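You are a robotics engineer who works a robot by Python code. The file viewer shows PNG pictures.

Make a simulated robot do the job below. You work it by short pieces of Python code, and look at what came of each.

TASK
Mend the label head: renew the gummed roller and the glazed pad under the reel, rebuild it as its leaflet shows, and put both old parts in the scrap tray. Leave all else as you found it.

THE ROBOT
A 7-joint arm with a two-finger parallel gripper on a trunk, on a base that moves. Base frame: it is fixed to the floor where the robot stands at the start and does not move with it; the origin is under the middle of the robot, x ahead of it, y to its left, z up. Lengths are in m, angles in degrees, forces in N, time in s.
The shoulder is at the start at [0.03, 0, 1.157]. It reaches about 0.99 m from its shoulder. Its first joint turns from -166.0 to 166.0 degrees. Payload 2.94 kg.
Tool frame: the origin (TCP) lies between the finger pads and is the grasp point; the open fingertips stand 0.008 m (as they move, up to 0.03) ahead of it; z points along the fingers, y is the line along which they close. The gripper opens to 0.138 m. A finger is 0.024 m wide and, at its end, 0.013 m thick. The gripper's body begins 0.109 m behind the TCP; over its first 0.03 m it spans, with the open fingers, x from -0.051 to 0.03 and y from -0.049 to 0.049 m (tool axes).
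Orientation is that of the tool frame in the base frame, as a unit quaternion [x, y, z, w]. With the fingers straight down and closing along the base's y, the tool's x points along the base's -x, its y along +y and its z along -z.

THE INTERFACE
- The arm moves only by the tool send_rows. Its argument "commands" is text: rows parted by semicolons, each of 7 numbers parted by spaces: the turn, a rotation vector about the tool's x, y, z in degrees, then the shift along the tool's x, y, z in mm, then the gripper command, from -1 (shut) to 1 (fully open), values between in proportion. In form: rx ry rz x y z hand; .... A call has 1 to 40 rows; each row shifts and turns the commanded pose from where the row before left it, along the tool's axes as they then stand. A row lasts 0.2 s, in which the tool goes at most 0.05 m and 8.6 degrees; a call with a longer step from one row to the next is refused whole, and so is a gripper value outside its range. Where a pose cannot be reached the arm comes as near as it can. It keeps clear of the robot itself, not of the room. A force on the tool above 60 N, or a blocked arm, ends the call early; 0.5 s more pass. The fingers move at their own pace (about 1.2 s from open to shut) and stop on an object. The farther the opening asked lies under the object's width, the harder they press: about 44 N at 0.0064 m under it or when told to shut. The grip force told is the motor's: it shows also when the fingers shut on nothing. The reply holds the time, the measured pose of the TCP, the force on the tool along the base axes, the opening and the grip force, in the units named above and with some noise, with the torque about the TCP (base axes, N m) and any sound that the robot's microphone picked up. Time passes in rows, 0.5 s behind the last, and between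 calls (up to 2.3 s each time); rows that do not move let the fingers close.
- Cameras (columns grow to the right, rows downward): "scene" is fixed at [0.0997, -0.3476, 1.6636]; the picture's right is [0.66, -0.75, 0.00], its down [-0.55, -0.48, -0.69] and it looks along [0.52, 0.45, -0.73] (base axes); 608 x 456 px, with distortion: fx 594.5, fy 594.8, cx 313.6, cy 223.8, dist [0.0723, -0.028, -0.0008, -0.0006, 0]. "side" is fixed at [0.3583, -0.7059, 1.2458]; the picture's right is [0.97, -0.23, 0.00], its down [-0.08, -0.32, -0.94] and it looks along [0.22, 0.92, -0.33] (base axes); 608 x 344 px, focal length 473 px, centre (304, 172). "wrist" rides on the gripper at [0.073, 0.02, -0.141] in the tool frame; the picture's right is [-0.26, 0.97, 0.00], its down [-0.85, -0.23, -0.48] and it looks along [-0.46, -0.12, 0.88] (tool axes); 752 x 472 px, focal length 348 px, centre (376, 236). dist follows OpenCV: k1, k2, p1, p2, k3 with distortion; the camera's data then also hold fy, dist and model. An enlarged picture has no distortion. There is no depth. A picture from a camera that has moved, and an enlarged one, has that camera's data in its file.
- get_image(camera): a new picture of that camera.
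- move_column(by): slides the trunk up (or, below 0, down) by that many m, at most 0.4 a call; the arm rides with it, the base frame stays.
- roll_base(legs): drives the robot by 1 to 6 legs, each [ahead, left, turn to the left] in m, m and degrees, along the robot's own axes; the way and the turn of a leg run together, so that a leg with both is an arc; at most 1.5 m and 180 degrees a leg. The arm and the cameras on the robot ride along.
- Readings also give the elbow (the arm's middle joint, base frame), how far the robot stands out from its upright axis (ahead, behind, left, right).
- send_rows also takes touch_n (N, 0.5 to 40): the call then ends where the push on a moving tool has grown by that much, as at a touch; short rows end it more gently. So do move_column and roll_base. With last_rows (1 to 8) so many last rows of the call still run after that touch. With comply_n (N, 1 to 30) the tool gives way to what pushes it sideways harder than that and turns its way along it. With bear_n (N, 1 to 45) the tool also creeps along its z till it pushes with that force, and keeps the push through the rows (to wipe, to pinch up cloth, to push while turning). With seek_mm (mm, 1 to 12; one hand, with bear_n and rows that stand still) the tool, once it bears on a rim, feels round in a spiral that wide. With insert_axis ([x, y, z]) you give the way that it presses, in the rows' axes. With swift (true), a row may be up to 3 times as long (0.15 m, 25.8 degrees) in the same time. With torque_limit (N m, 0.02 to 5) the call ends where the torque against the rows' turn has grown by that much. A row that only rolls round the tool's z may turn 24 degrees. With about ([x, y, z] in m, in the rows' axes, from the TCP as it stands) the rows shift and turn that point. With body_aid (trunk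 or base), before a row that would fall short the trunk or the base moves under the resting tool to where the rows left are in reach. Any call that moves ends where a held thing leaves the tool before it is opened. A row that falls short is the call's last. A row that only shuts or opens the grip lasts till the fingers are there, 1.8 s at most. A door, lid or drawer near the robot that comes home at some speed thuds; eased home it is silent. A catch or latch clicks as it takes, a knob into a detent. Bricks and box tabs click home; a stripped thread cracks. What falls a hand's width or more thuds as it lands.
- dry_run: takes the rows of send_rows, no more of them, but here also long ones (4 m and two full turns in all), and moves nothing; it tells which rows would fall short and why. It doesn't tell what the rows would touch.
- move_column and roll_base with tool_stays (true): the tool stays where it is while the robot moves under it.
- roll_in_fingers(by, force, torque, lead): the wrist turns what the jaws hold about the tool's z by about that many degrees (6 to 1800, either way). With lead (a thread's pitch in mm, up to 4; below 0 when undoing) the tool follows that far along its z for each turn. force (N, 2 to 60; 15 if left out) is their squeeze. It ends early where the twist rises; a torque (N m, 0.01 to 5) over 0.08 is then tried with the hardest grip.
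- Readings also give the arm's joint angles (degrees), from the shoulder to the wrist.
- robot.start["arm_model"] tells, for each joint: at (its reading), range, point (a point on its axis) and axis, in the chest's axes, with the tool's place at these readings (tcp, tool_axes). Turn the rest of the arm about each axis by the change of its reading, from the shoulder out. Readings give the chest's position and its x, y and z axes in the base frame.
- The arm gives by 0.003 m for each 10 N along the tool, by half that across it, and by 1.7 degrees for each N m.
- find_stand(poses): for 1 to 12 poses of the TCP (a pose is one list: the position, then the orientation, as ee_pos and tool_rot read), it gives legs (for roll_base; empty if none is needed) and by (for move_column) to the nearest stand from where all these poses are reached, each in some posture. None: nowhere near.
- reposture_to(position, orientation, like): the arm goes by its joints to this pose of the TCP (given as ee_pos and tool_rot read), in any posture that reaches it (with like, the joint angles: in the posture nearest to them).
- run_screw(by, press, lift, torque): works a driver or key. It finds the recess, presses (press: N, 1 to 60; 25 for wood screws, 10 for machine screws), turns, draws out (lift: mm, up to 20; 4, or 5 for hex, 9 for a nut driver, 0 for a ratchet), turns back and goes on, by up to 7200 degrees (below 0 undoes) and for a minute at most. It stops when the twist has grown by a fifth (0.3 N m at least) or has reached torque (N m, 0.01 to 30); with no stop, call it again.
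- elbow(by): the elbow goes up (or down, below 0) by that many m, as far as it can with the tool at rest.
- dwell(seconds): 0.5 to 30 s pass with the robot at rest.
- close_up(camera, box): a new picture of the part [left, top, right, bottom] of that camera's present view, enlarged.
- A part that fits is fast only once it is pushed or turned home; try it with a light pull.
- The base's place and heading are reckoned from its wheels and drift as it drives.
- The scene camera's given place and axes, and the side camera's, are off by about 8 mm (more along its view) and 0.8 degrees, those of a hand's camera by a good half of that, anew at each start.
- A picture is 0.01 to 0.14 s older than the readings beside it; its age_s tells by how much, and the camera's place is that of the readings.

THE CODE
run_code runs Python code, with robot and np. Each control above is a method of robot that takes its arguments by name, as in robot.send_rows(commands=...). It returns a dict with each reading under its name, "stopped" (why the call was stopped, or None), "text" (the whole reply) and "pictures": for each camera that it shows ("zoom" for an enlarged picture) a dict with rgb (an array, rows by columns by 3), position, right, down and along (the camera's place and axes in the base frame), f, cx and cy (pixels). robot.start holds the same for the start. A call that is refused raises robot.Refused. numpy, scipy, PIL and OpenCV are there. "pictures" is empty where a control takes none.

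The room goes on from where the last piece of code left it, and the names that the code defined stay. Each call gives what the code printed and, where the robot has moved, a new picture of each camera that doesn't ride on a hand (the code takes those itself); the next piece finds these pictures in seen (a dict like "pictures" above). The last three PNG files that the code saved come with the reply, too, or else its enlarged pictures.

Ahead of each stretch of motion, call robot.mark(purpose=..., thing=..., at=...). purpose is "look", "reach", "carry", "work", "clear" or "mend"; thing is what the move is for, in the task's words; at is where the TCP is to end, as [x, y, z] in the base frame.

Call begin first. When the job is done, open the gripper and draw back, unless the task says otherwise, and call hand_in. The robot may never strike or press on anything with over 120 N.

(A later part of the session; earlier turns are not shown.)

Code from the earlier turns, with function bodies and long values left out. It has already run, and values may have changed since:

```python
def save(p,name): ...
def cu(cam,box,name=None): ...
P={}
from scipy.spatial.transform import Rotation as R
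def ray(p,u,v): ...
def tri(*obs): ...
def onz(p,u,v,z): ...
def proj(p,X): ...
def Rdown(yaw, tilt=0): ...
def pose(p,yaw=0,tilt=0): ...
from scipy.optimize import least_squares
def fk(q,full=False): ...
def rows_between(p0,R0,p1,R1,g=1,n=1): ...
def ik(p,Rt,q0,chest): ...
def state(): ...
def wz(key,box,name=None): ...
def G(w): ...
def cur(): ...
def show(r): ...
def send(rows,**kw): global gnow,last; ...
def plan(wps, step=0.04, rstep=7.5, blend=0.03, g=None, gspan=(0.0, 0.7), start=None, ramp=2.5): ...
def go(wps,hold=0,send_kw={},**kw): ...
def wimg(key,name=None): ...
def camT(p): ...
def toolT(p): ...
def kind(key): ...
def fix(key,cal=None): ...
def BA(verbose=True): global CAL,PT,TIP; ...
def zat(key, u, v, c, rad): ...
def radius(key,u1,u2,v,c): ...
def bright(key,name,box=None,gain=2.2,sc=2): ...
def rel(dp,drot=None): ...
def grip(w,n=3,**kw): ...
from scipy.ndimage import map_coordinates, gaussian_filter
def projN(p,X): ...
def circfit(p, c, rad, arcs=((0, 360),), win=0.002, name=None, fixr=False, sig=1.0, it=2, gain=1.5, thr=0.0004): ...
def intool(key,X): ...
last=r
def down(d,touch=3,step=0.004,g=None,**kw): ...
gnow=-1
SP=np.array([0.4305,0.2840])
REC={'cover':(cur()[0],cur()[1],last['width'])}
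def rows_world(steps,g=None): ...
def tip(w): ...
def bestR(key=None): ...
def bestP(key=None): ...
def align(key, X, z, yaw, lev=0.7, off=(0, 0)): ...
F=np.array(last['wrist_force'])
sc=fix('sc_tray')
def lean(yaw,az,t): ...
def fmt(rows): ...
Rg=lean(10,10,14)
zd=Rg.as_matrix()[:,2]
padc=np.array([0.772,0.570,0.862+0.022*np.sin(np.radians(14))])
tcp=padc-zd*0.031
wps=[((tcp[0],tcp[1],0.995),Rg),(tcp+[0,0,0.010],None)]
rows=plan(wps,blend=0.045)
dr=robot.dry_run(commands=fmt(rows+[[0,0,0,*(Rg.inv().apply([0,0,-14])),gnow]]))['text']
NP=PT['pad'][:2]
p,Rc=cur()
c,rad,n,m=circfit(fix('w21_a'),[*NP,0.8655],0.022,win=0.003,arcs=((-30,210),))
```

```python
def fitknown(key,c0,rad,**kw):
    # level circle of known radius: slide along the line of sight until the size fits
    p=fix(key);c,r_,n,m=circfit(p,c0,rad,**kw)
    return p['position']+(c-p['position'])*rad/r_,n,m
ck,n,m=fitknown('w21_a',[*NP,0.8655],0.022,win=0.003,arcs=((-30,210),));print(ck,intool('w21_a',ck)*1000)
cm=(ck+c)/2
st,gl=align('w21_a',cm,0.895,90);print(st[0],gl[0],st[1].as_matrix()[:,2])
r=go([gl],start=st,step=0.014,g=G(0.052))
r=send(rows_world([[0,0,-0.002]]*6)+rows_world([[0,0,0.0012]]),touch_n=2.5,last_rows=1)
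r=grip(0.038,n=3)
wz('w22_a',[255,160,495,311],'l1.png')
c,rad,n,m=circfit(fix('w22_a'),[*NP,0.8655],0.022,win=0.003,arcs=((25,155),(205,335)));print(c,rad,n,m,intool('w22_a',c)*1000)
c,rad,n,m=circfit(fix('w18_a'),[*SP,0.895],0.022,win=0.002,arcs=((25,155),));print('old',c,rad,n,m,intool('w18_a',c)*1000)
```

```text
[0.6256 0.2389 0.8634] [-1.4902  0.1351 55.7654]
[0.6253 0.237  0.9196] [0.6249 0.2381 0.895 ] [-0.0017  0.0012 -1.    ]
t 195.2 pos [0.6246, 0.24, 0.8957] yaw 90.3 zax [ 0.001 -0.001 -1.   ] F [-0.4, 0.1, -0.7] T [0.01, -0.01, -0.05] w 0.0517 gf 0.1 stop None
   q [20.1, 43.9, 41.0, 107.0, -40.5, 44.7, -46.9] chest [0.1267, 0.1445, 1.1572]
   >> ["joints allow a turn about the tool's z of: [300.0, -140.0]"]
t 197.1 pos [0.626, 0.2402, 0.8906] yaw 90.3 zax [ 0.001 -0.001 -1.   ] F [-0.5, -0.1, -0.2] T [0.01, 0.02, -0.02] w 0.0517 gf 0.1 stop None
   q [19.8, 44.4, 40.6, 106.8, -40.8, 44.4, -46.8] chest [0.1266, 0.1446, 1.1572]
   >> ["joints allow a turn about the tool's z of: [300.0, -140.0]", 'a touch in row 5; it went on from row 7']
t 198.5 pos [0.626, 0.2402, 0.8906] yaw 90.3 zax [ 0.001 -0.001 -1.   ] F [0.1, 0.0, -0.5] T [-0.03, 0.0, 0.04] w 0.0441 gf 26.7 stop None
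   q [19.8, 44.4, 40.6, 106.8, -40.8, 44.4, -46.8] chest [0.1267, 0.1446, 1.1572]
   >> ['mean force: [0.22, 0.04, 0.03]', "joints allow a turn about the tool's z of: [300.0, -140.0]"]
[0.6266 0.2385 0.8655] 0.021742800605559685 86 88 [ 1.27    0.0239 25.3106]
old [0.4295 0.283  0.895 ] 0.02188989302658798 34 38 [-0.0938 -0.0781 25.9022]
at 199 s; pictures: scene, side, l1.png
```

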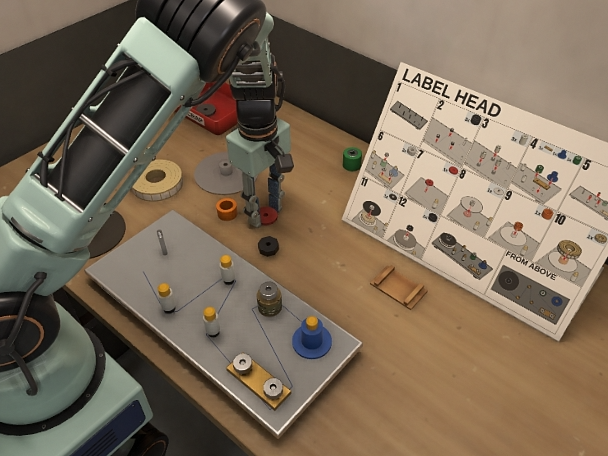

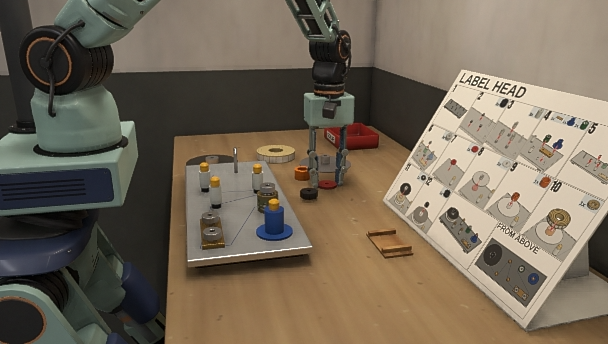

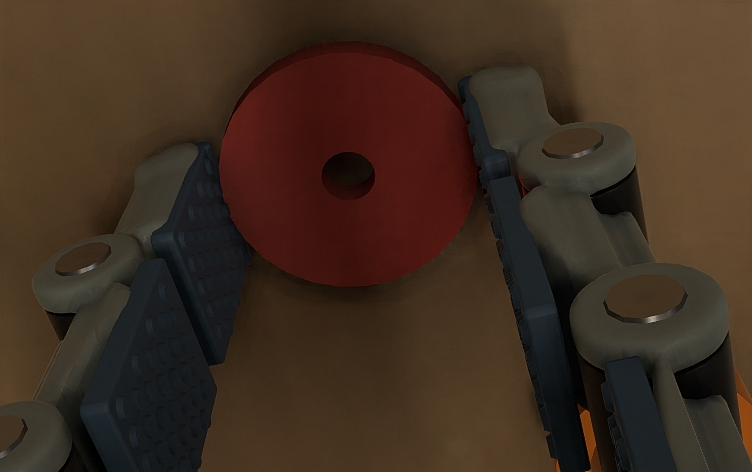

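```python
robot.mark(purpose='carry',thing='new pad',at=[*SP,0.9205])
p,Rc=cur()
T=np.array([0.4303,0.2850])
r=go([((p[0],p[1],1.005),Rdown(90)),((*T,1.005),Rdown(90)),((*T,0.983),Rdown(90))],blend=[0.05,0.018],hold=1)
wz('w23_a',[255,140,495,291],'l1.png');P['sd_g23']=cu('side',[185,115,285,172],'l2.png');P['sc_g23']=cu('scene',[110,195,210,270],'l3.png')
```

```text
t 201.4 pos [0.4308, 0.2852, 0.9827] yaw 89.9 zax [-0.001  0.001 -1.   ] F [-1.1, -0.7, -0.2] T [-0.02, -0.02, -0.01] w 0.0441 gf 26.6 stop None
   q [33.1, 10.7, 63.6, 137.4, -15.3, 38.8, -47.6] chest [0.1266, 0.1446, 1.1572]
   >> ["joints allow a turn about the tool's z of: [230.0, -170.0]"]
at 201 s; pictures: scene, side, l1.png, l2.png, l3.png
```

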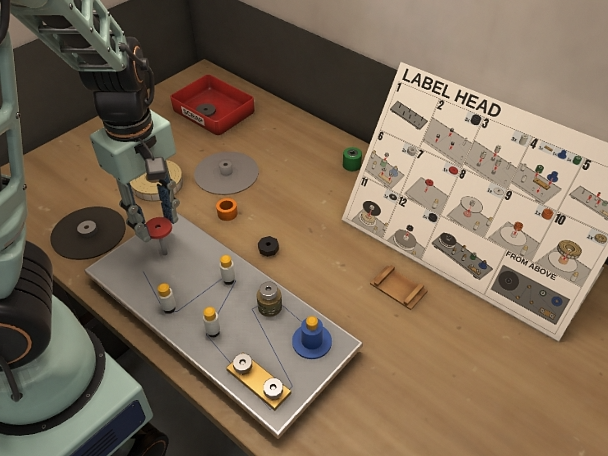

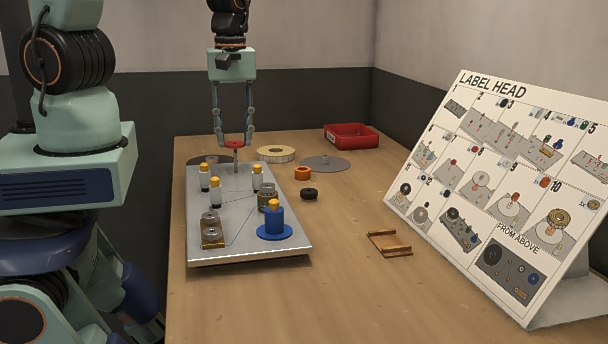

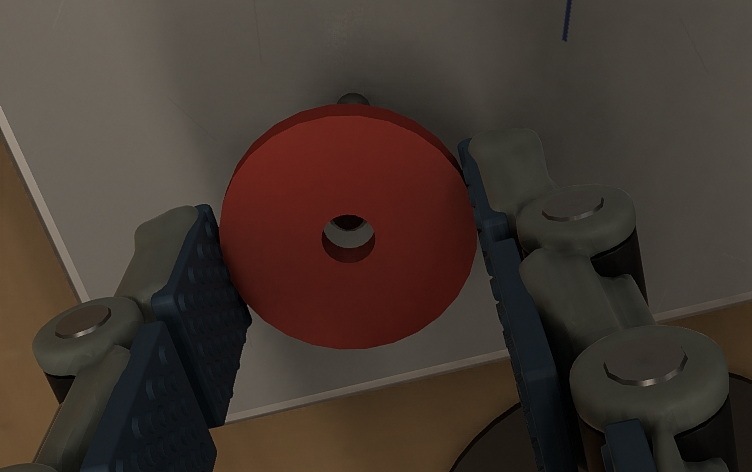

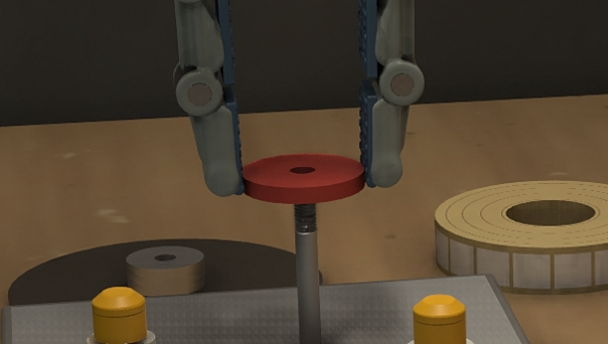

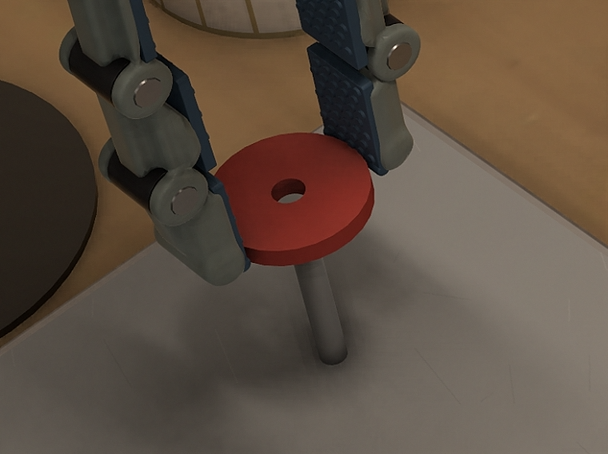

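```python
top,e=tri((fix('sc_old'),284,137),(fix('sd_g8'),304.5,198.5));print('tip',top,e)
bs,e=tri((fix('sc_old'),313.5,246),(fix('sd_old'),310,211.5));print('old hole',bs,e)
h,e=tri((fix('sc_g23'),288.5,191),(fix('sd_g23'),302,170));print('hole',h,e)
w=fix('w23_a')
print('wrist: hole',onz(w,348.5,238.5,toolT(P['w23_a'])[0][2]-0.0255),'base',onz(w,353,109,0.8892))
bright('sc_old','l1.png',[240,110,340,190],gain=1.5,sc=6)
```

```text
tip [0.4307 0.2834 0.9468] [0.0003, 0.0003]
old hole [0.4303 0.2834 0.8959] [0.0003, 0.0003]
hole [0.4302 0.2828 0.9576] [0.0002, 0.0002]
wrist: hole [0.4297 0.2828 0.9566] base [0.4302 0.2827 0.8892]
at 201 s; pictures: l1.png
```

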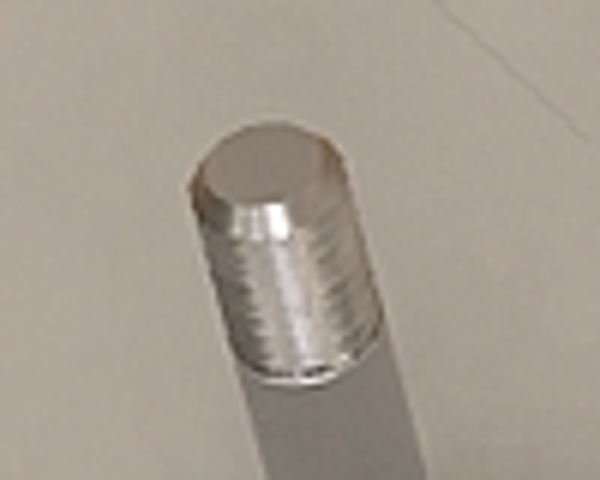

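```python
r=send(rows_world([[0.0004,0.0003,-0.002]]+[[0,0,-0.003]]*4+[[0,0,-0.0048]]*10+[[0,0,-0.002]]*3),touch_n=4)
wz('w24_a',[255,160,495,311],'l1.png');P['sd_g24']=cu('side',[185,135,285,192],'l2.png')
```

```text
t 203.4 pos [0.4306, 0.2858, 0.9658] yaw 89.9 zax [-0.001  0.001 -1.   ] F [0.1, 0.5, 1.3] T [0.0, 0.03, 0.0] w 0.0441 gf 26.9 stop stopped in row 7: the force on the tool changed by as much as was asked; the commanded pose now lies on the row's line, as far along as the tool got
   q [28.7, 14.0, 59.7, 138.3, -20.7, 36.2, -42.6] chest [0.1267, 0.1446, 1.1571]
   >> ["joints allow a turn about the tool's z of: [230.0, -170.0]", "stopped in row 7: the force on the tool changed by as much as was asked; the commanded pose now lies on the row's line, as far along as the tool got"]
at 203 s; pictures: scene, side, l1.png, l2.png
```

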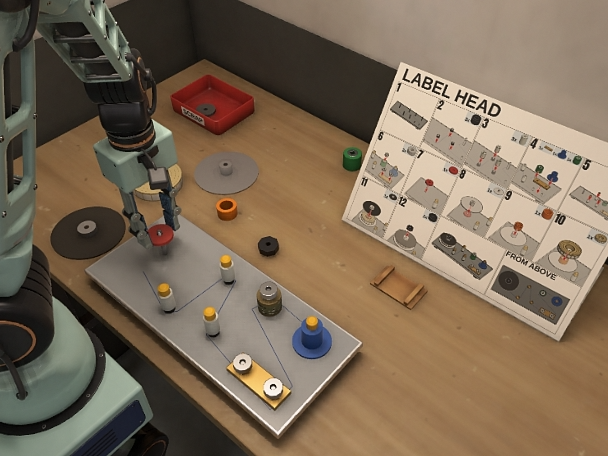

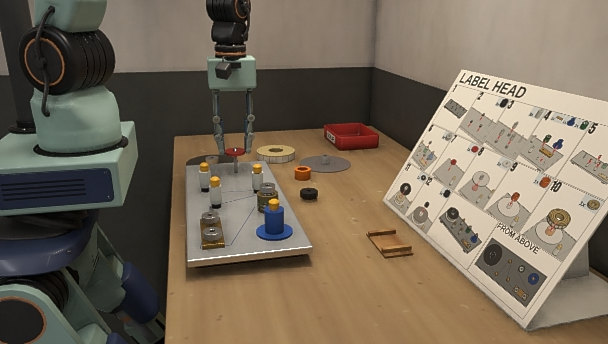

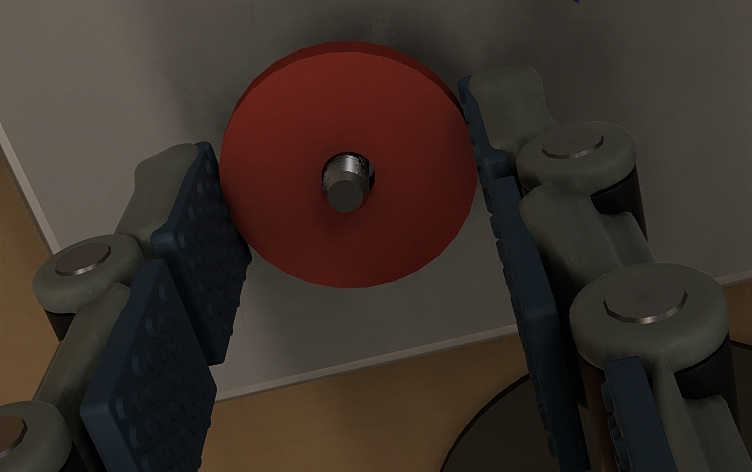

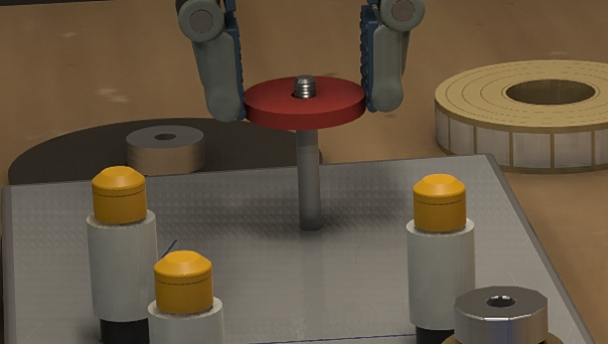

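```python
r=send(rows_world([[0.0007,0.00035,0.0003]]+[[0,0,-0.002]]*2+[[0,0,-0.0047]]*8+[[0,0,-0.002]]*4),touch_n=5)
wz('w24_a',[255,160,495,311],'l1.png');P['sd_g24']=cu('side',[185,135,285,192],'l2.png')
```

```text
t 206.9 pos [0.4289, 0.286, 0.9215] yaw 90.0 zax [-0.001 -0.001 -1.   ] F [-0.7, -1.1, 0.1] T [0.0, -0.03, -0.04] w 0.0441 gf 26.7 stop stopped in row 15: the force on the tool changed by as much as was asked; the commanded pose now lies on the row's line, as far along as the tool got
   q [17.1, 21.7, 48.3, 139.7, -33.6, 29.8, -30.7] chest [0.1267, 0.1446, 1.1571]
   >> ["joints allow a turn about the tool's z of: [300.0, -170.0]", "stopped in row 15: the force on the tool changed by as much as was asked; the commanded pose now lies on the row's line, as far along as the tool got"]
at 207 s; pictures: scene, side, l1.png, l2.png
```

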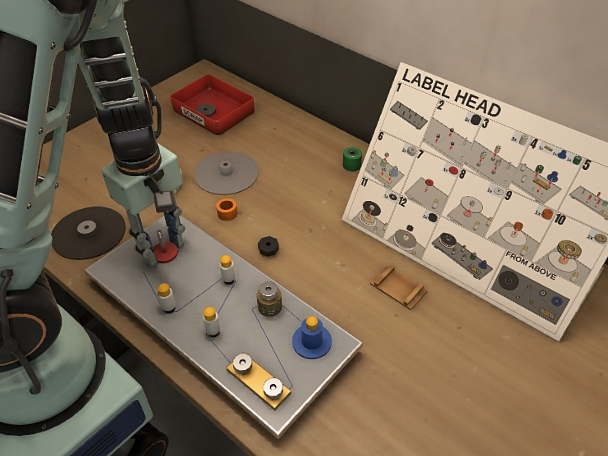

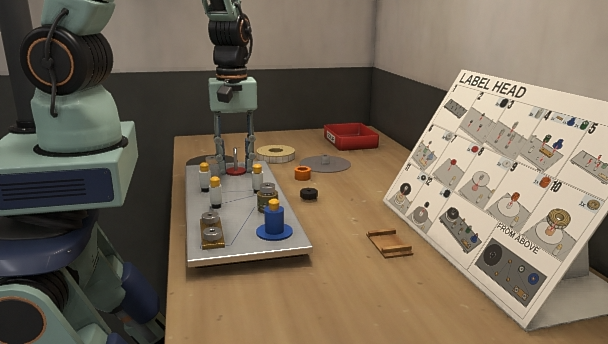

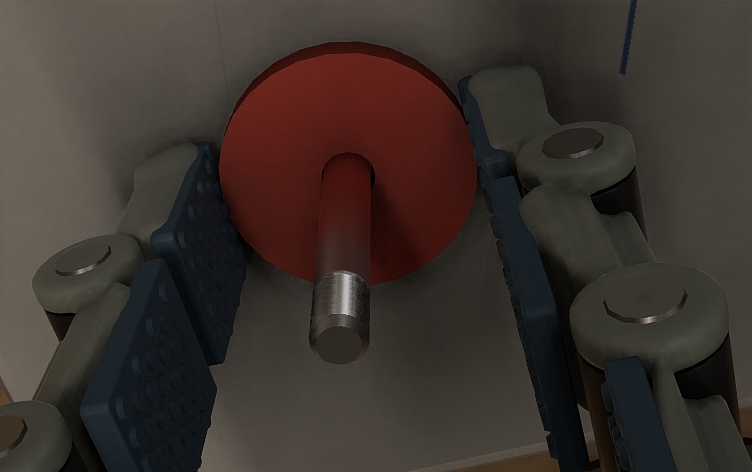

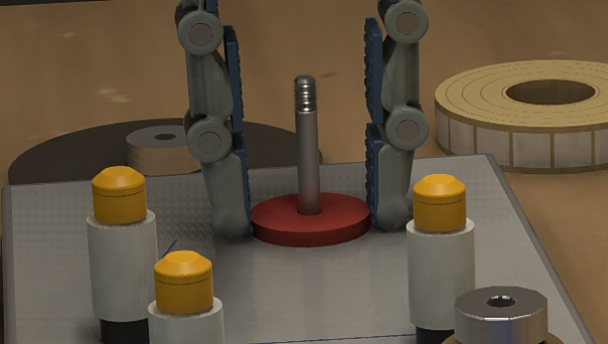

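```python
robot.mark(purpose='clear',thing='new pad',at=[*SP,0.99])
r=grip(0.054,n=2)
FP=np.array([0.6640,0.3865])
robot.mark(purpose='reach',thing='reel flange',at=[*FP,0.8955])
p,Rc=cur()
r=go([((p[0],p[1],1.005),Rdown(90)),((*FP,0.99),Rdown(90)),((*FP,0.925),Rdown(90))],blend=[0.02,0.04],g=G(0.044),gspan=(0.4,0.85),hold=1)
wz('w25_a',[235,120,515,296],'l1.png');P['sd_g25']=cu('side',[185,135,285,192],'l2.png')
c,rad,n,m=circfit(fix('w25_a'),[*FP,0.8815],0.012,win=0.003);print(c,rad,n,m,intool('w25_a',c)*1000)
c2,rad,n,m=circfit(fix('w25_a'),[*FP,0.8625],0.065,win=0.004);print(c2,rad,n,m,intool('w25_a',c2)*1000)
```

```text
t 207.8 pos [0.4288, 0.286, 0.9215] yaw 90.0 zax [-0.001 -0.001 -1.   ] F [0.4, -0.4, 0.2] T [-0.01, 0.0, 0.0] w 0.0536 gf 0.1 stop None
   q [17.1, 21.7, 48.3, 139.7, -33.6, 29.8, -30.7] chest [0.1267, 0.1446, 1.1572]
   >> ['mean force: [-0.14, 0.01, 0.25]', "joints allow a turn about the tool's z of: [300.0, -170.0]"]
t 210.8 pos [0.6664, 0.3842, 0.9253] yaw 90.0 zax [-0.003  0.003 -1.   ] F [0.0, 0.4, 0.1] T [0.02, -0.03, 0.0] w 0.0434 gf 0.1 stop None
   q [2.2, 51.3, 42.1, 86.4, -38.2, 57.3, -39.4] chest [0.1266, 0.1446, 1.1576]
   >> ["joints allow a turn about the tool's z of: [270.0, -150.0]"]
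[0.6643 0.3857 0.8815] 0.011942602102250283 104 117 [-1.9421  3.8054 42.6705]
[0.6642 0.3852 0.8625] 0.06463902931771583 66 82 [-1.4072  3.8845 61.6692]
at 211 s; pictures: scene, side, l1.png, l2.png
```

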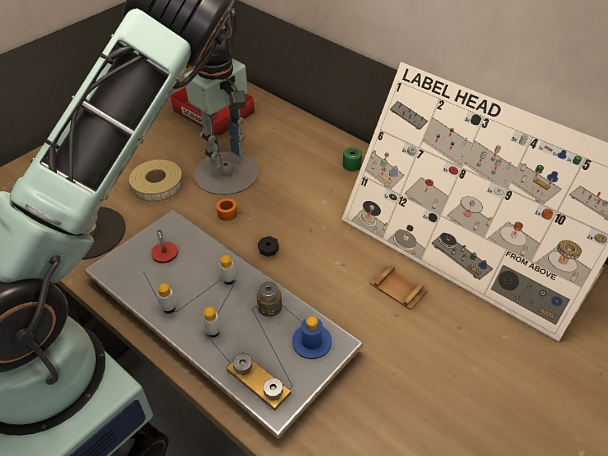

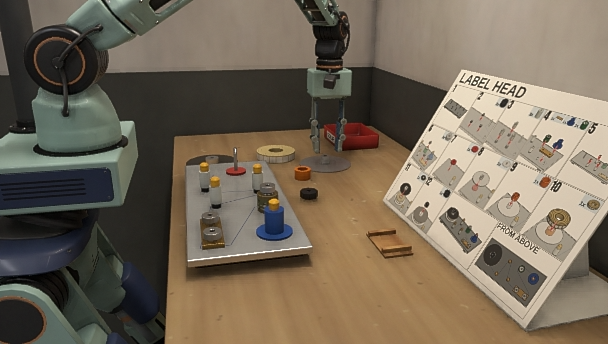

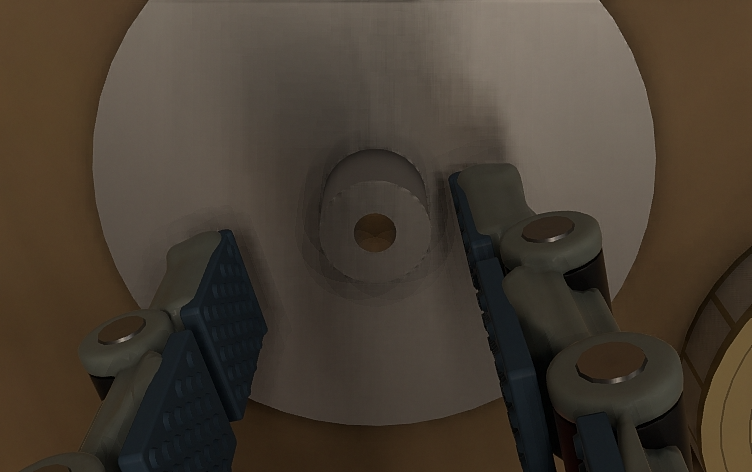

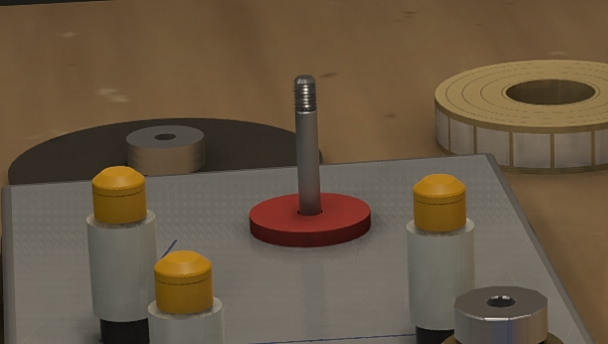

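```python
st,gl=align('w25_a',c,0.8957,90);print(st[0],gl[0],st[1].as_matrix()[:,2])
r=go([gl],start=st,step=0.016,g=G(0.036))
r=grip(0.016,n=3)
wz('w26_a',[255,160,495,311])
zt=toolT(P['w26_a'])[0][2]
ch,rad,n,m=circfit(fix('w26_a'),[*c[:2],0.8815],0.0048,win=0.0015);o=intool('w26_a',ch);print('hole in tool',o*1000,rad,n,m)
robot.mark(purpose='carry',thing='reel flange',at=[*SP,0.9313])
p,Rc=cur()
T=SP-Rdown(90).apply([o[0],o[1],0])[:2];print(T)
r=go([((p[0],p[1],1.008),Rdown(90)),((*T,1.008),Rdown(90)),((*T,0.987),Rdown(90))],blend=[0.05,0.016],hold=1,start=(bestP('w26_a'),bestR('w26_a')))
wz('w27_a',[255,160,495,311],'l1.png');P['sd_g27']=cu('side',[185,115,285,172],'l2.png');P['sc_g27']=cu('scene',[105,190,215,272],'l3.png')
```

```text
[0.6673 0.3839 0.9247] [0.6634 0.386  0.8957] [-0.0019  0.0029 -1.    ]
t 212.6 pos [0.6629, 0.3878, 0.8947] yaw 89.8 zax [ 0.003 -0.006 -1.   ] F [-0.5, -0.7, -0.3] T [0.03, 0.01, -0.01] w 0.0368 gf 0.1 stop None
   q [0.3, 53.3, 40.0, 87.4, -40.0, 54.2, -37.4] chest [0.1266, 0.1446, 1.1576]
   >> ["joints allow a turn about the tool's z of: [270.0, -150.0]"]
t 214.2 pos [0.6629, 0.3878, 0.8948] yaw 89.8 zax [ 0.003 -0.006 -1.   ] F [-0.2, 0.4, -0.5] T [-0.04, -0.02, 0.01] w 0.0241 gf 42.8 stop None
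   q [0.3, 53.3, 40.0, 87.4, -40.0, 54.2, -37.3] chest [0.1267, 0.1446, 1.1576]
   >> ['mean force: [0.05, -0.14, 0.09]', "joints allow a turn about the tool's z of: [270.0, -150.0]"]
hole in tool [ 2.5611 -0.0336 12.3369] 0.0045343355494455685 120 120
[0.4305 0.2866]
t 217.0 pos [0.4324, 0.2866, 0.9875] yaw 89.9 zax [-0.003  0.003 -1.   ] F [0.1, -0.8, -1.1] T [0.02, 0.01, 0.01] w 0.0241 gf 43.0 stop None
   q [33.6, 10.3, 63.9, 136.7, -14.2, 39.7, -48.8] chest [0.1269, 0.1446, 1.1572]
   >> ["joints allow a turn about the tool's z of: [230.0, -170.0]"]
at 217 s; pictures: scene, side, l1.png, l2.png, l3.png
```

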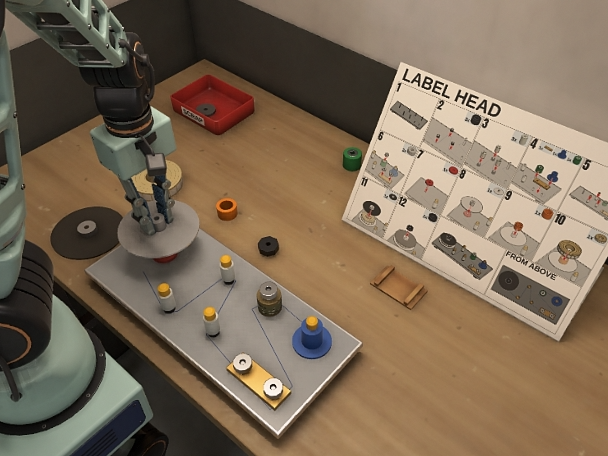

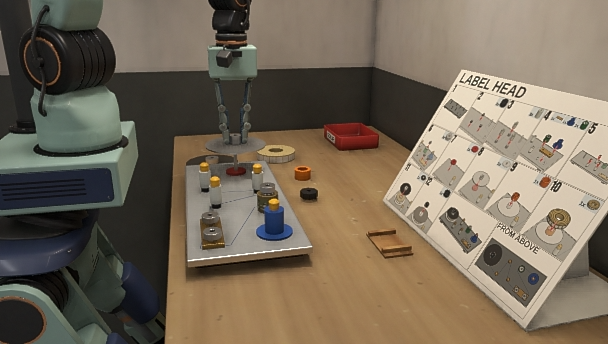

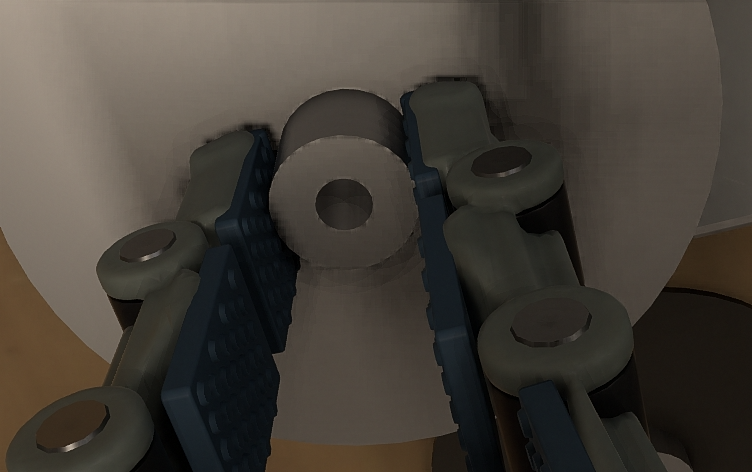

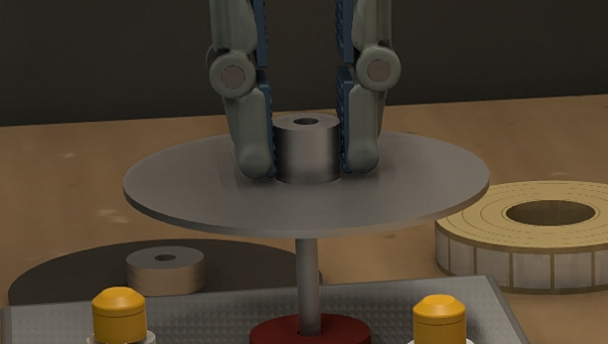

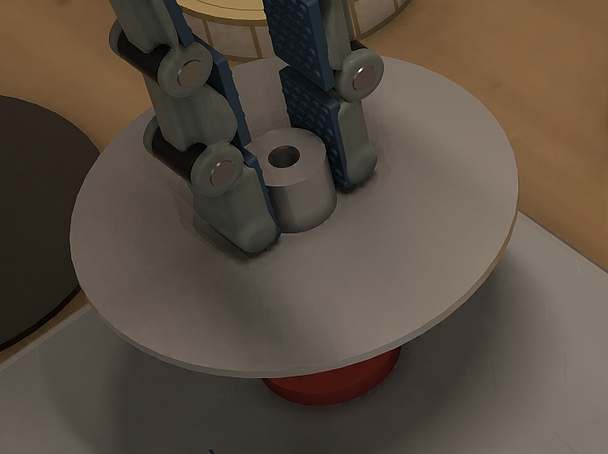

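```python
h,e=tri((fix('sc_g27'),284,157),(fix('sd_g27'),306,121));print('hole',h,e)
def edges(p,c,rad,arcs,win=0.0015,sig=0.8):
    im=np.asarray(p['rgb']).astype(float);im=np.stack([gaussian_filter(im[...,k],sig) for k in range(3)],-1)
    H,W=im.shape[:2];out=[]
    for a in np.radians(np.concatenate([np.arange(a,b,3) for a,b in arcs])):
        rr=rad+np.linspace(-win,win,61);X=np.array(c)+np.outer(rr,[np.cos(a),np.sin(a),0]);uv=projN(p,X)
        if uv.min()<2 or uv[:,0].max()>W-3 or uv[:,1].max()>H-3: continue
        pr=np.stack([map_coordinates(im[...,k],[uv[:,1],uv[:,0]],order=1) for k in range(3)],-1)
        g=gaussian_filter(np.linalg.norm(np.gradient(pr,axis=0),axis=1),1.5);j=np.argmax(g)
        if 2<j<58: out.append(uv[j])
    return np.array(out)
def circ3(sets,c0,rad):
    RS=[[ray(p,u,v) for u,v in uv] for p,uv in sets]
    def f(x):
        c=x[:3];nn=np.array([x[3],x[4],1]);res=[]
        for rs in RS:
            o=rs[0][0];d=np.array([r_[1] for r_ in rs]);t=((c-o)@nn)/(d@nn);X=o+d*t[:,None]
            rv=X-c;L=np.linalg.norm(rv,axis=1);e=rv/L[:,None]
            sc=np.sqrt(1-np.sum(e*d,1)**2*0.95)
            res+=list((L-x[5])*sc)
        return np.array(res)
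    s=least_squares(f,[*c0,0,0,rad],loss='cauchy',f_scale=0.0002,x_scale=[.001]*3+[.01]*2+[.001])
    return s.x,float(np.median(np.abs(s.fun)))
c0=h-[0,0,0.019]
print(circ3([(fix('sc_g27'),edges(fix('sc_g27'),c0,0.065,((-50,130),))),(fix('sd_g27'),edges(fix('sd_g27'),c0,0.065,((-15,60),(110,175)),win=0.003))],c0,0.065))
c0=np.array([0.4305,0.284,0.898])
print('seated',circ3([(fix('sc_core'),edges(fix('sc_core'),c0,0.065,((-50,130),))),(fix('sd_core'),edges(fix('sd_core'),c0,0.065,((-15,60),(110,175)),win=0.003))],c0,0.065))
print(bestR('w26_a').as_matrix()[:,2],bestR('w27_a').as_matrix()[:,2],toolT(P['w26_a'])[1][:,2],toolT(P['w27_a']))
```

```text
hole [0.4323 0.2825 0.9756] [0.0, 0.0]
(array([ 0.4318,  0.2827,  0.9559,  0.0127, -0.0052,  0.0649]), 7.434029127875013e-05)
seated (array([ 0.4306,  0.2835,  0.8987,  0.0096, -0.0019,  0.0647]), 8.676748171025555e-05)
[-0.0004 -0.0004 -1.    ] [-0.0027  0.0015 -1.    ] [ 0.0053 -0.0065 -1.    ] (array([0.4332, 0.2845, 0.9876]), array([[-0.0018, -1.    , -0.0017],
       [-1.    ,  0.0018, -0.0007],
       [ 0.0007,  0.0016, -1.    ]]))
at 217 s; pictures: none, as the robot has not moved
```

```python
r=send(rows_world([[-0.0014,0.0008,-0.002]]+[[0,0,-0.003]]*7+[[0,0,-0.0047]]*6+[[0,0,-0.002]]*6),touch_n=5)
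wz('w28_a',[255,160,495,311],'l1.png');P['sd_g28']=cu('side',[185,125,285,182],'l2.png')
```

```text
t 219.1 pos [0.4296, 0.2859, 0.9696] yaw 89.9 zax [ 0.     0.003 -1.   ] F [0.5, -0.3, 0.6] T [-0.02, 0.0, 0.0] w 0.0241 gf 42.5 stop stopped in row 8: the force on the tool changed by as much as was asked; the commanded pose now lies on the row's line, as far along as the tool got
   q [29.3, 13.3, 60.4, 138.0, -19.3, 36.9, -43.7] chest [0.1267, 0.1445, 1.1572]
   >> ["joints allow a turn about the tool's z of: [230.0, -170.0]", "stopped in row 8: the force on the tool changed by as much as was asked; the commanded pose now lies on the row's line, as far along as the tool got"]
at 219 s; pictures: scene, side, l1.png, l2.png
```

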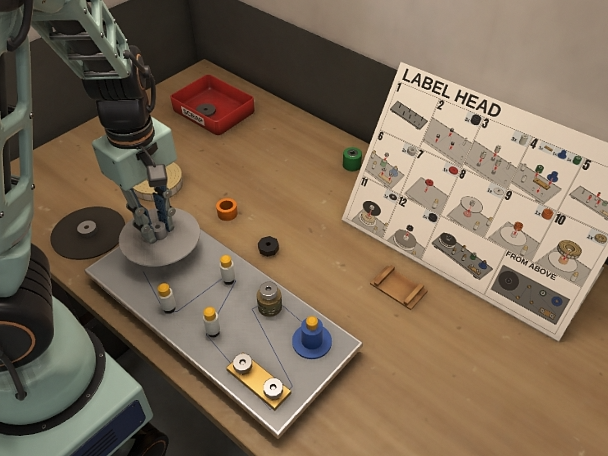

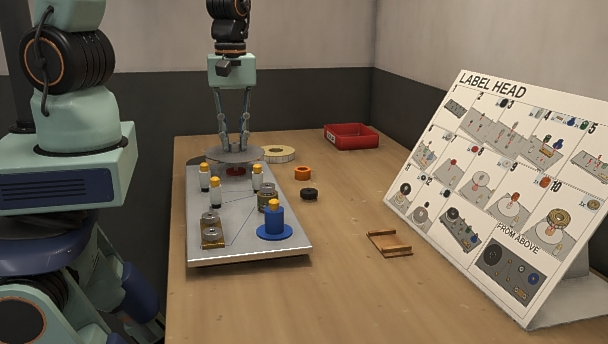

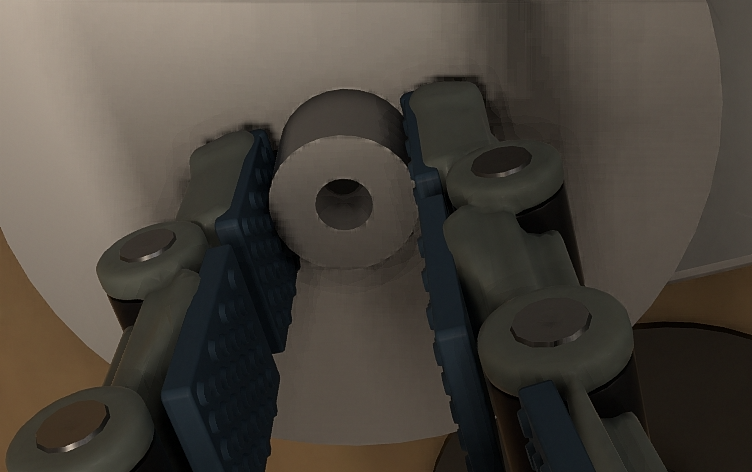

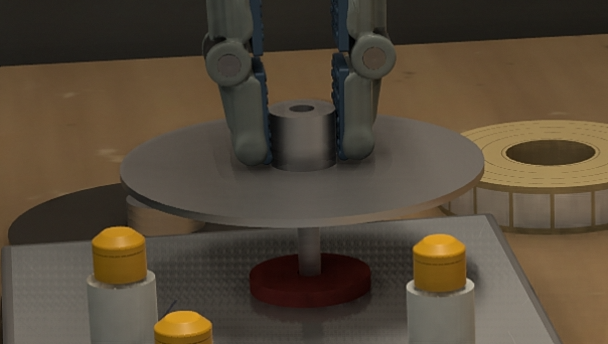

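```python
P['sc_g28']=cu('scene',[105,195,215,277],'l3.png')
c0=np.array([0.4305,0.2835,0.938])
print(circ3([(fix('sc_g28'),edges(fix('sc_g28'),c0,0.065,((-50,130),))),(fix('sd_g28'),edges(fix('sd_g28'),c0,0.065,((-15,60),(110,175)),win=0.003))],c0,0.065))
wz('w28_b',[335,200,400,241],'l1.png')
wz('w28_b',[335,205,400,246],'l1.png');bright('w28_b','l1.png',gain=2.5,sc=1)
bright('sd_old','l2.png',[270,60,340,140],gain=1.5,sc=8)
```

```text
(array([ 0.4296,  0.2827,  0.9384,  0.0109, -0.0039,  0.0649]), 8.858622632791863e-05)
at 219 s; pictures: l3.png, l1.png, l2.png
```

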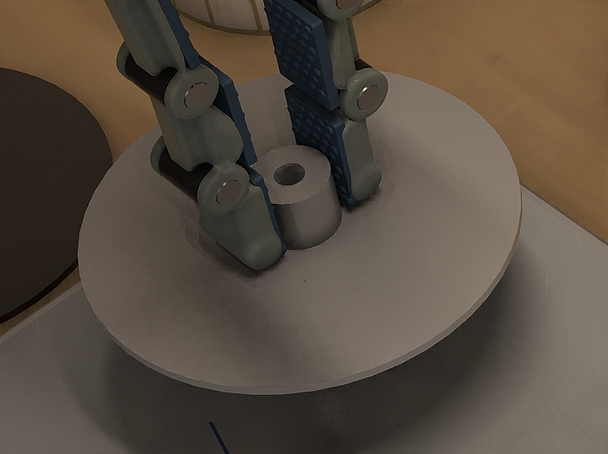

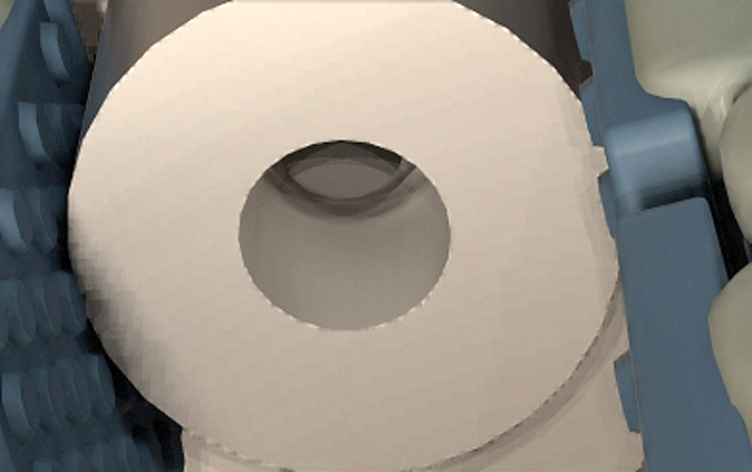

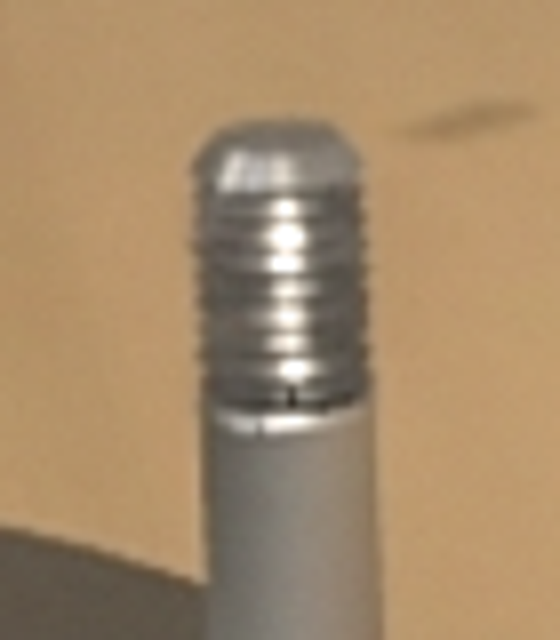

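```python
r=send(rows_world([[0.0009,0.0006,0.0003]]+[[0,0,-0.002]]*2+[[0,0,-0.0047]]*6+[[0,0,-0.002]]*6),touch_n=6)
wz('w28_a',[255,160,495,311],'l1.png');P['sd_g28']=cu('side',[185,125,285,182],'l2.png')
```

```text
t 220.3 pos [0.4291, 0.2866, 0.9685] yaw 89.9 zax [ 0.     0.003 -1.   ] F [-0.6, -0.2, -0.4] T [-0.02, -0.01, -0.01] w 0.0241 gf 42.2 stop stopped in row 3: the force on the tool changed by as much as was asked; the commanded pose now lies on the row's line, as far along as the tool got
   q [29.0, 13.4, 60.3, 137.9, -19.4, 37.0, -43.5] chest [0.1267, 0.1446, 1.1572]
   >> ["joints allow a turn about the tool's z of: [230.0, -170.0]", "stopped in row 3: the force on the tool changed by as much as was asked; the commanded pose now lies on the row's line, as far along as the tool got"]
at 220 s; pictures: scene, side, l1.png, l2.png
```

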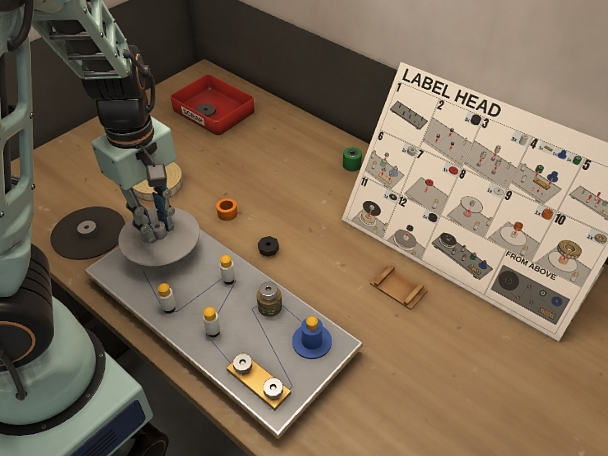

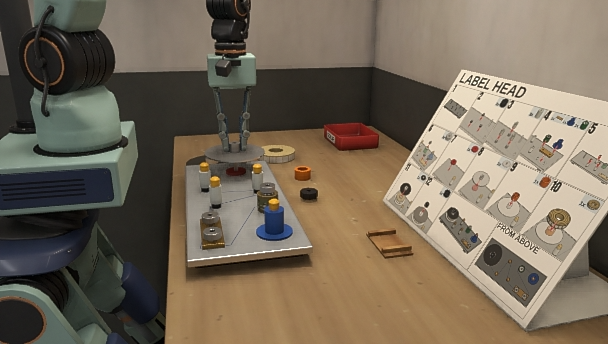

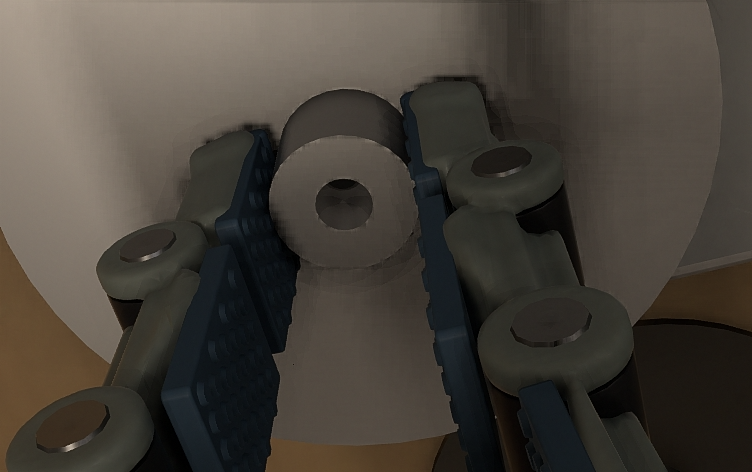

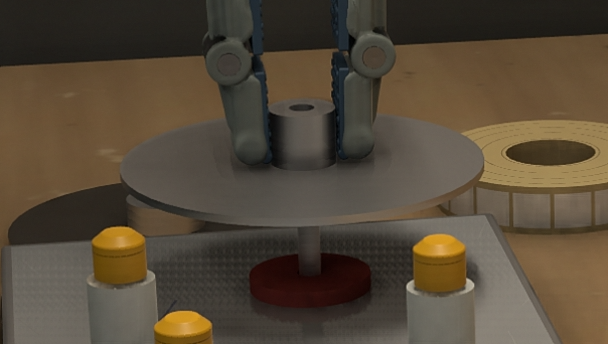

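```python
def disc3(z,tag='x',rad=0.065,c=(0.4305,0.2835)):
    P['sc_'+tag]=cu('scene',[105,195,215,285]);P['sd_'+tag]=cu('side',[185,125,285,182])
    c0=np.array([*c,z])
    for it in range(2):
        x,e=circ3([(fix('sc_'+tag),edges(fix('sc_'+tag),c0,rad,((-50,130),),win=0.002 if it==0 else 0.001)),(fix('sd_'+tag),edges(fix('sd_'+tag),c0,rad,((-15,60),(110,175)),win=0.003))],c0,rad)
        c0=x[:3]
    return x,e
print(disc3(0.938))
```

```text
(array([ 0.4298,  0.2839,  0.9386,  0.0145, -0.0025,  0.0648]), 9.470773525320858e-05)
at 220 s; pictures: 239_zoom.png, 240_zoom.png
```

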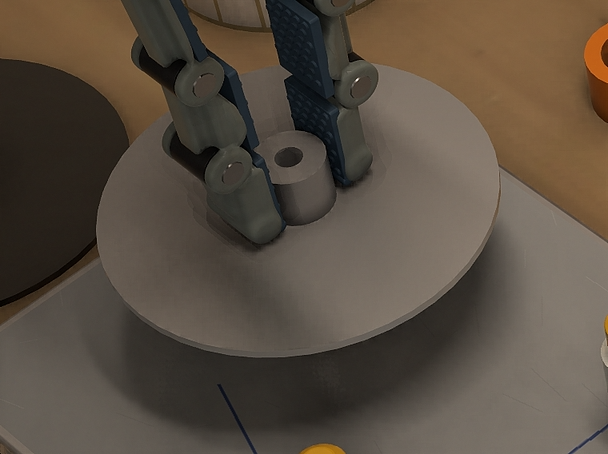

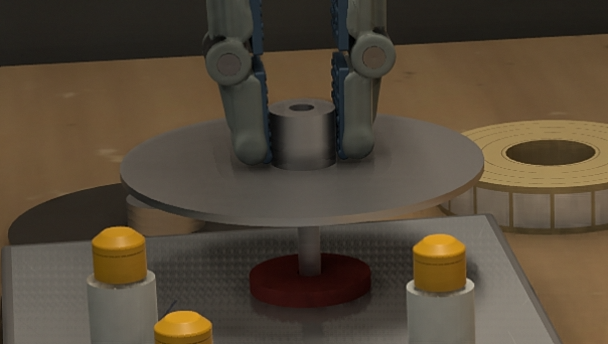

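```python
r=send(rows_world([[0.0009,-0.0003,0.001]]))
print(disc3(0.939))
```

```text
t 220.7 pos [0.4308, 0.2868, 0.971] yaw 89.9 zax [-0.003  0.003 -1.   ] F [-1.0, -0.3, -1.4] T [0.02, 0.06, -0.01] w 0.0241 gf 42.4 stop None
   q [29.2, 13.6, 60.3, 137.6, -19.3, 37.3, -43.7] chest [0.1267, 0.1446, 1.1572]
   >> ["joints allow a turn about the tool's z of: [230.0, -170.0]"]
(array([ 0.431 ,  0.2837,  0.9392,  0.0141, -0.0037,  0.0649]), 0.00010576617699768828)
at 221 s; pictures: scene, side, 242_zoom.png, 243_zoom.png
```

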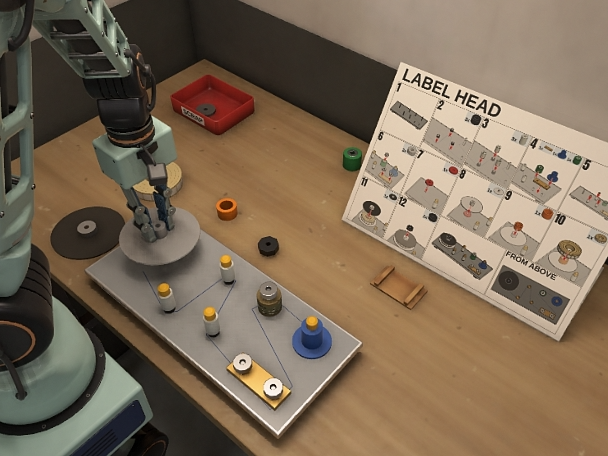

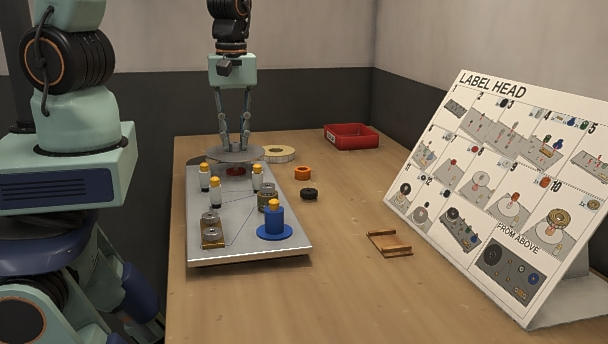

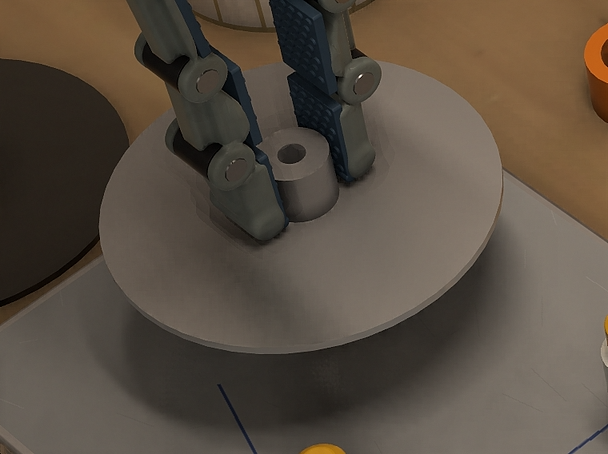

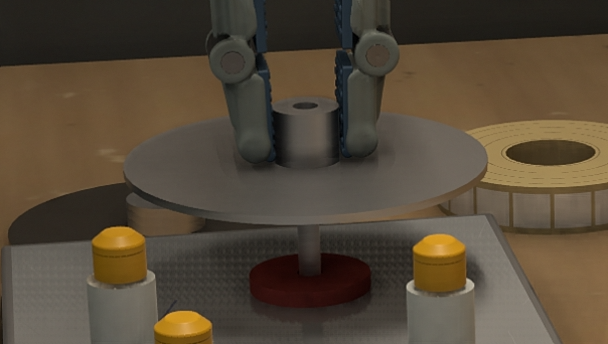

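```python
r=send(rows_world([[0,0,-0.002]]*2+[[0,0,-0.0047]]*6+[[0,0,-0.002]]*7),touch_n=6)
print(disc3(0.8987 if cur()[0][2]<0.94 else cur()[0][2]-0.031))
```

```text
t 221.8 pos [0.4313, 0.2852, 0.9704] yaw 89.9 zax [ 0.     0.003 -1.   ] F [-0.1, 0.1, 0.2] T [-0.03, 0.02, 0.05] w 0.0241 gf 43.0 stop stopped in row 3: the force on the tool changed by as much as was asked; the commanded pose now lies on the row's line, as far along as the tool got
   q [28.9, 13.6, 60.1, 137.7, -19.6, 37.1, -43.5] chest [0.1267, 0.1446, 1.1572]
   >> ["joints allow a turn about the tool's z of: [230.0, -170.0]", "stopped in row 3: the force on the tool changed by as much as was asked; the commanded pose now lies on the row's line, as far along as the tool got"]
(array([ 0.4311,  0.2836,  0.9384,  0.0138, -0.0043,  0.0649]), 0.00010608544670773757)
at 222 s; pictures: scene, side, 246_zoom.png, 247_zoom.png
```

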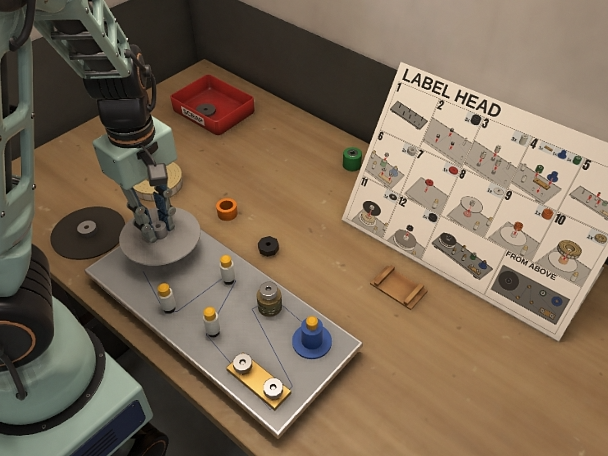

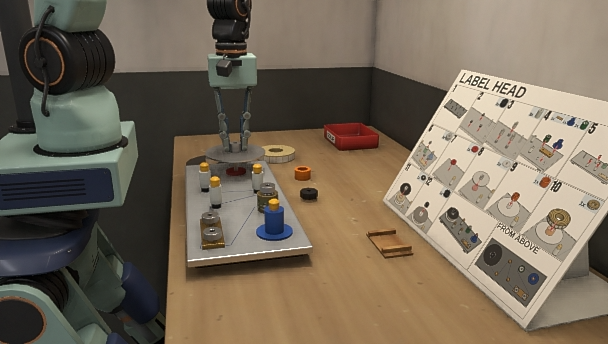

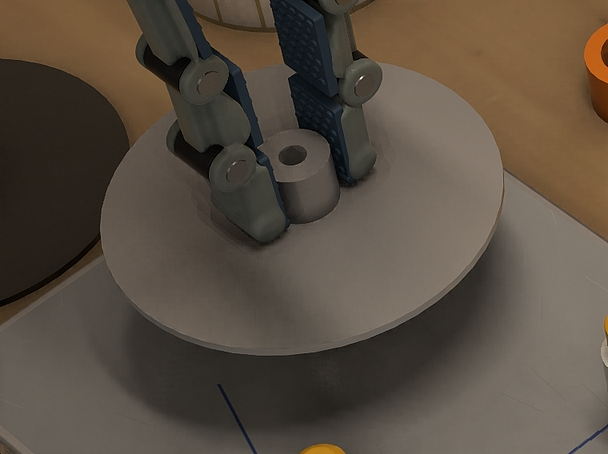

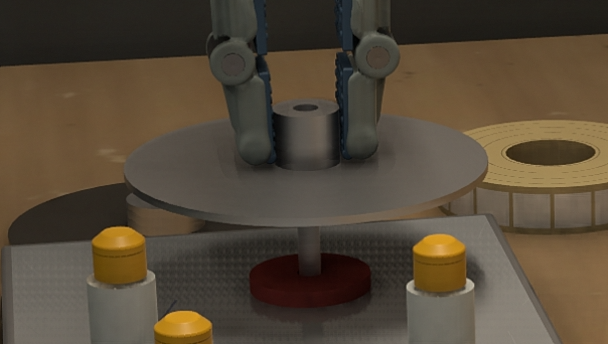

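```python
r=send([[0,0,0,0,0,0,gnow]]*5,bear_n=7,seek_mm=1.5)
print(disc3(0.8987 if cur()[0][2]<0.94 else cur()[0][2]-0.031))
```

```text
t 228.9 pos [0.4294, 0.2857, 0.9299] yaw 90.0 zax [ 0.001 -0.001 -1.   ] F [-0.2, -0.5, 0.3] T [0.01, -0.04, 0.03] w 0.0241 gf 42.7 stop stopped in row 5: it sank and bears again, or is held from two sides; the commanded pose is now the measured one
   q [18.8, 19.9, 50.3, 139.5, -30.9, 31.1, -33.1] chest [0.1267, 0.1445, 1.1571]
   >> ['mean force: [0.01, -0.13, 1.39]', "joints allow a turn about the tool's z of: [300.0, -170.0]", 'the tool went since the first touch: [-0.0013, 0.0, -0.0395]', 'stopped in row 5: it sank and bears again, or is held from two sides; the commanded pose is now the measured one']
(array([ 0.4301,  0.2838,  0.8987,  0.01  , -0.0007,  0.0648]), 0.00011579073686189816)
at 229 s; pictures: scene, side, 250_zoom.png, 251_zoom.png
```

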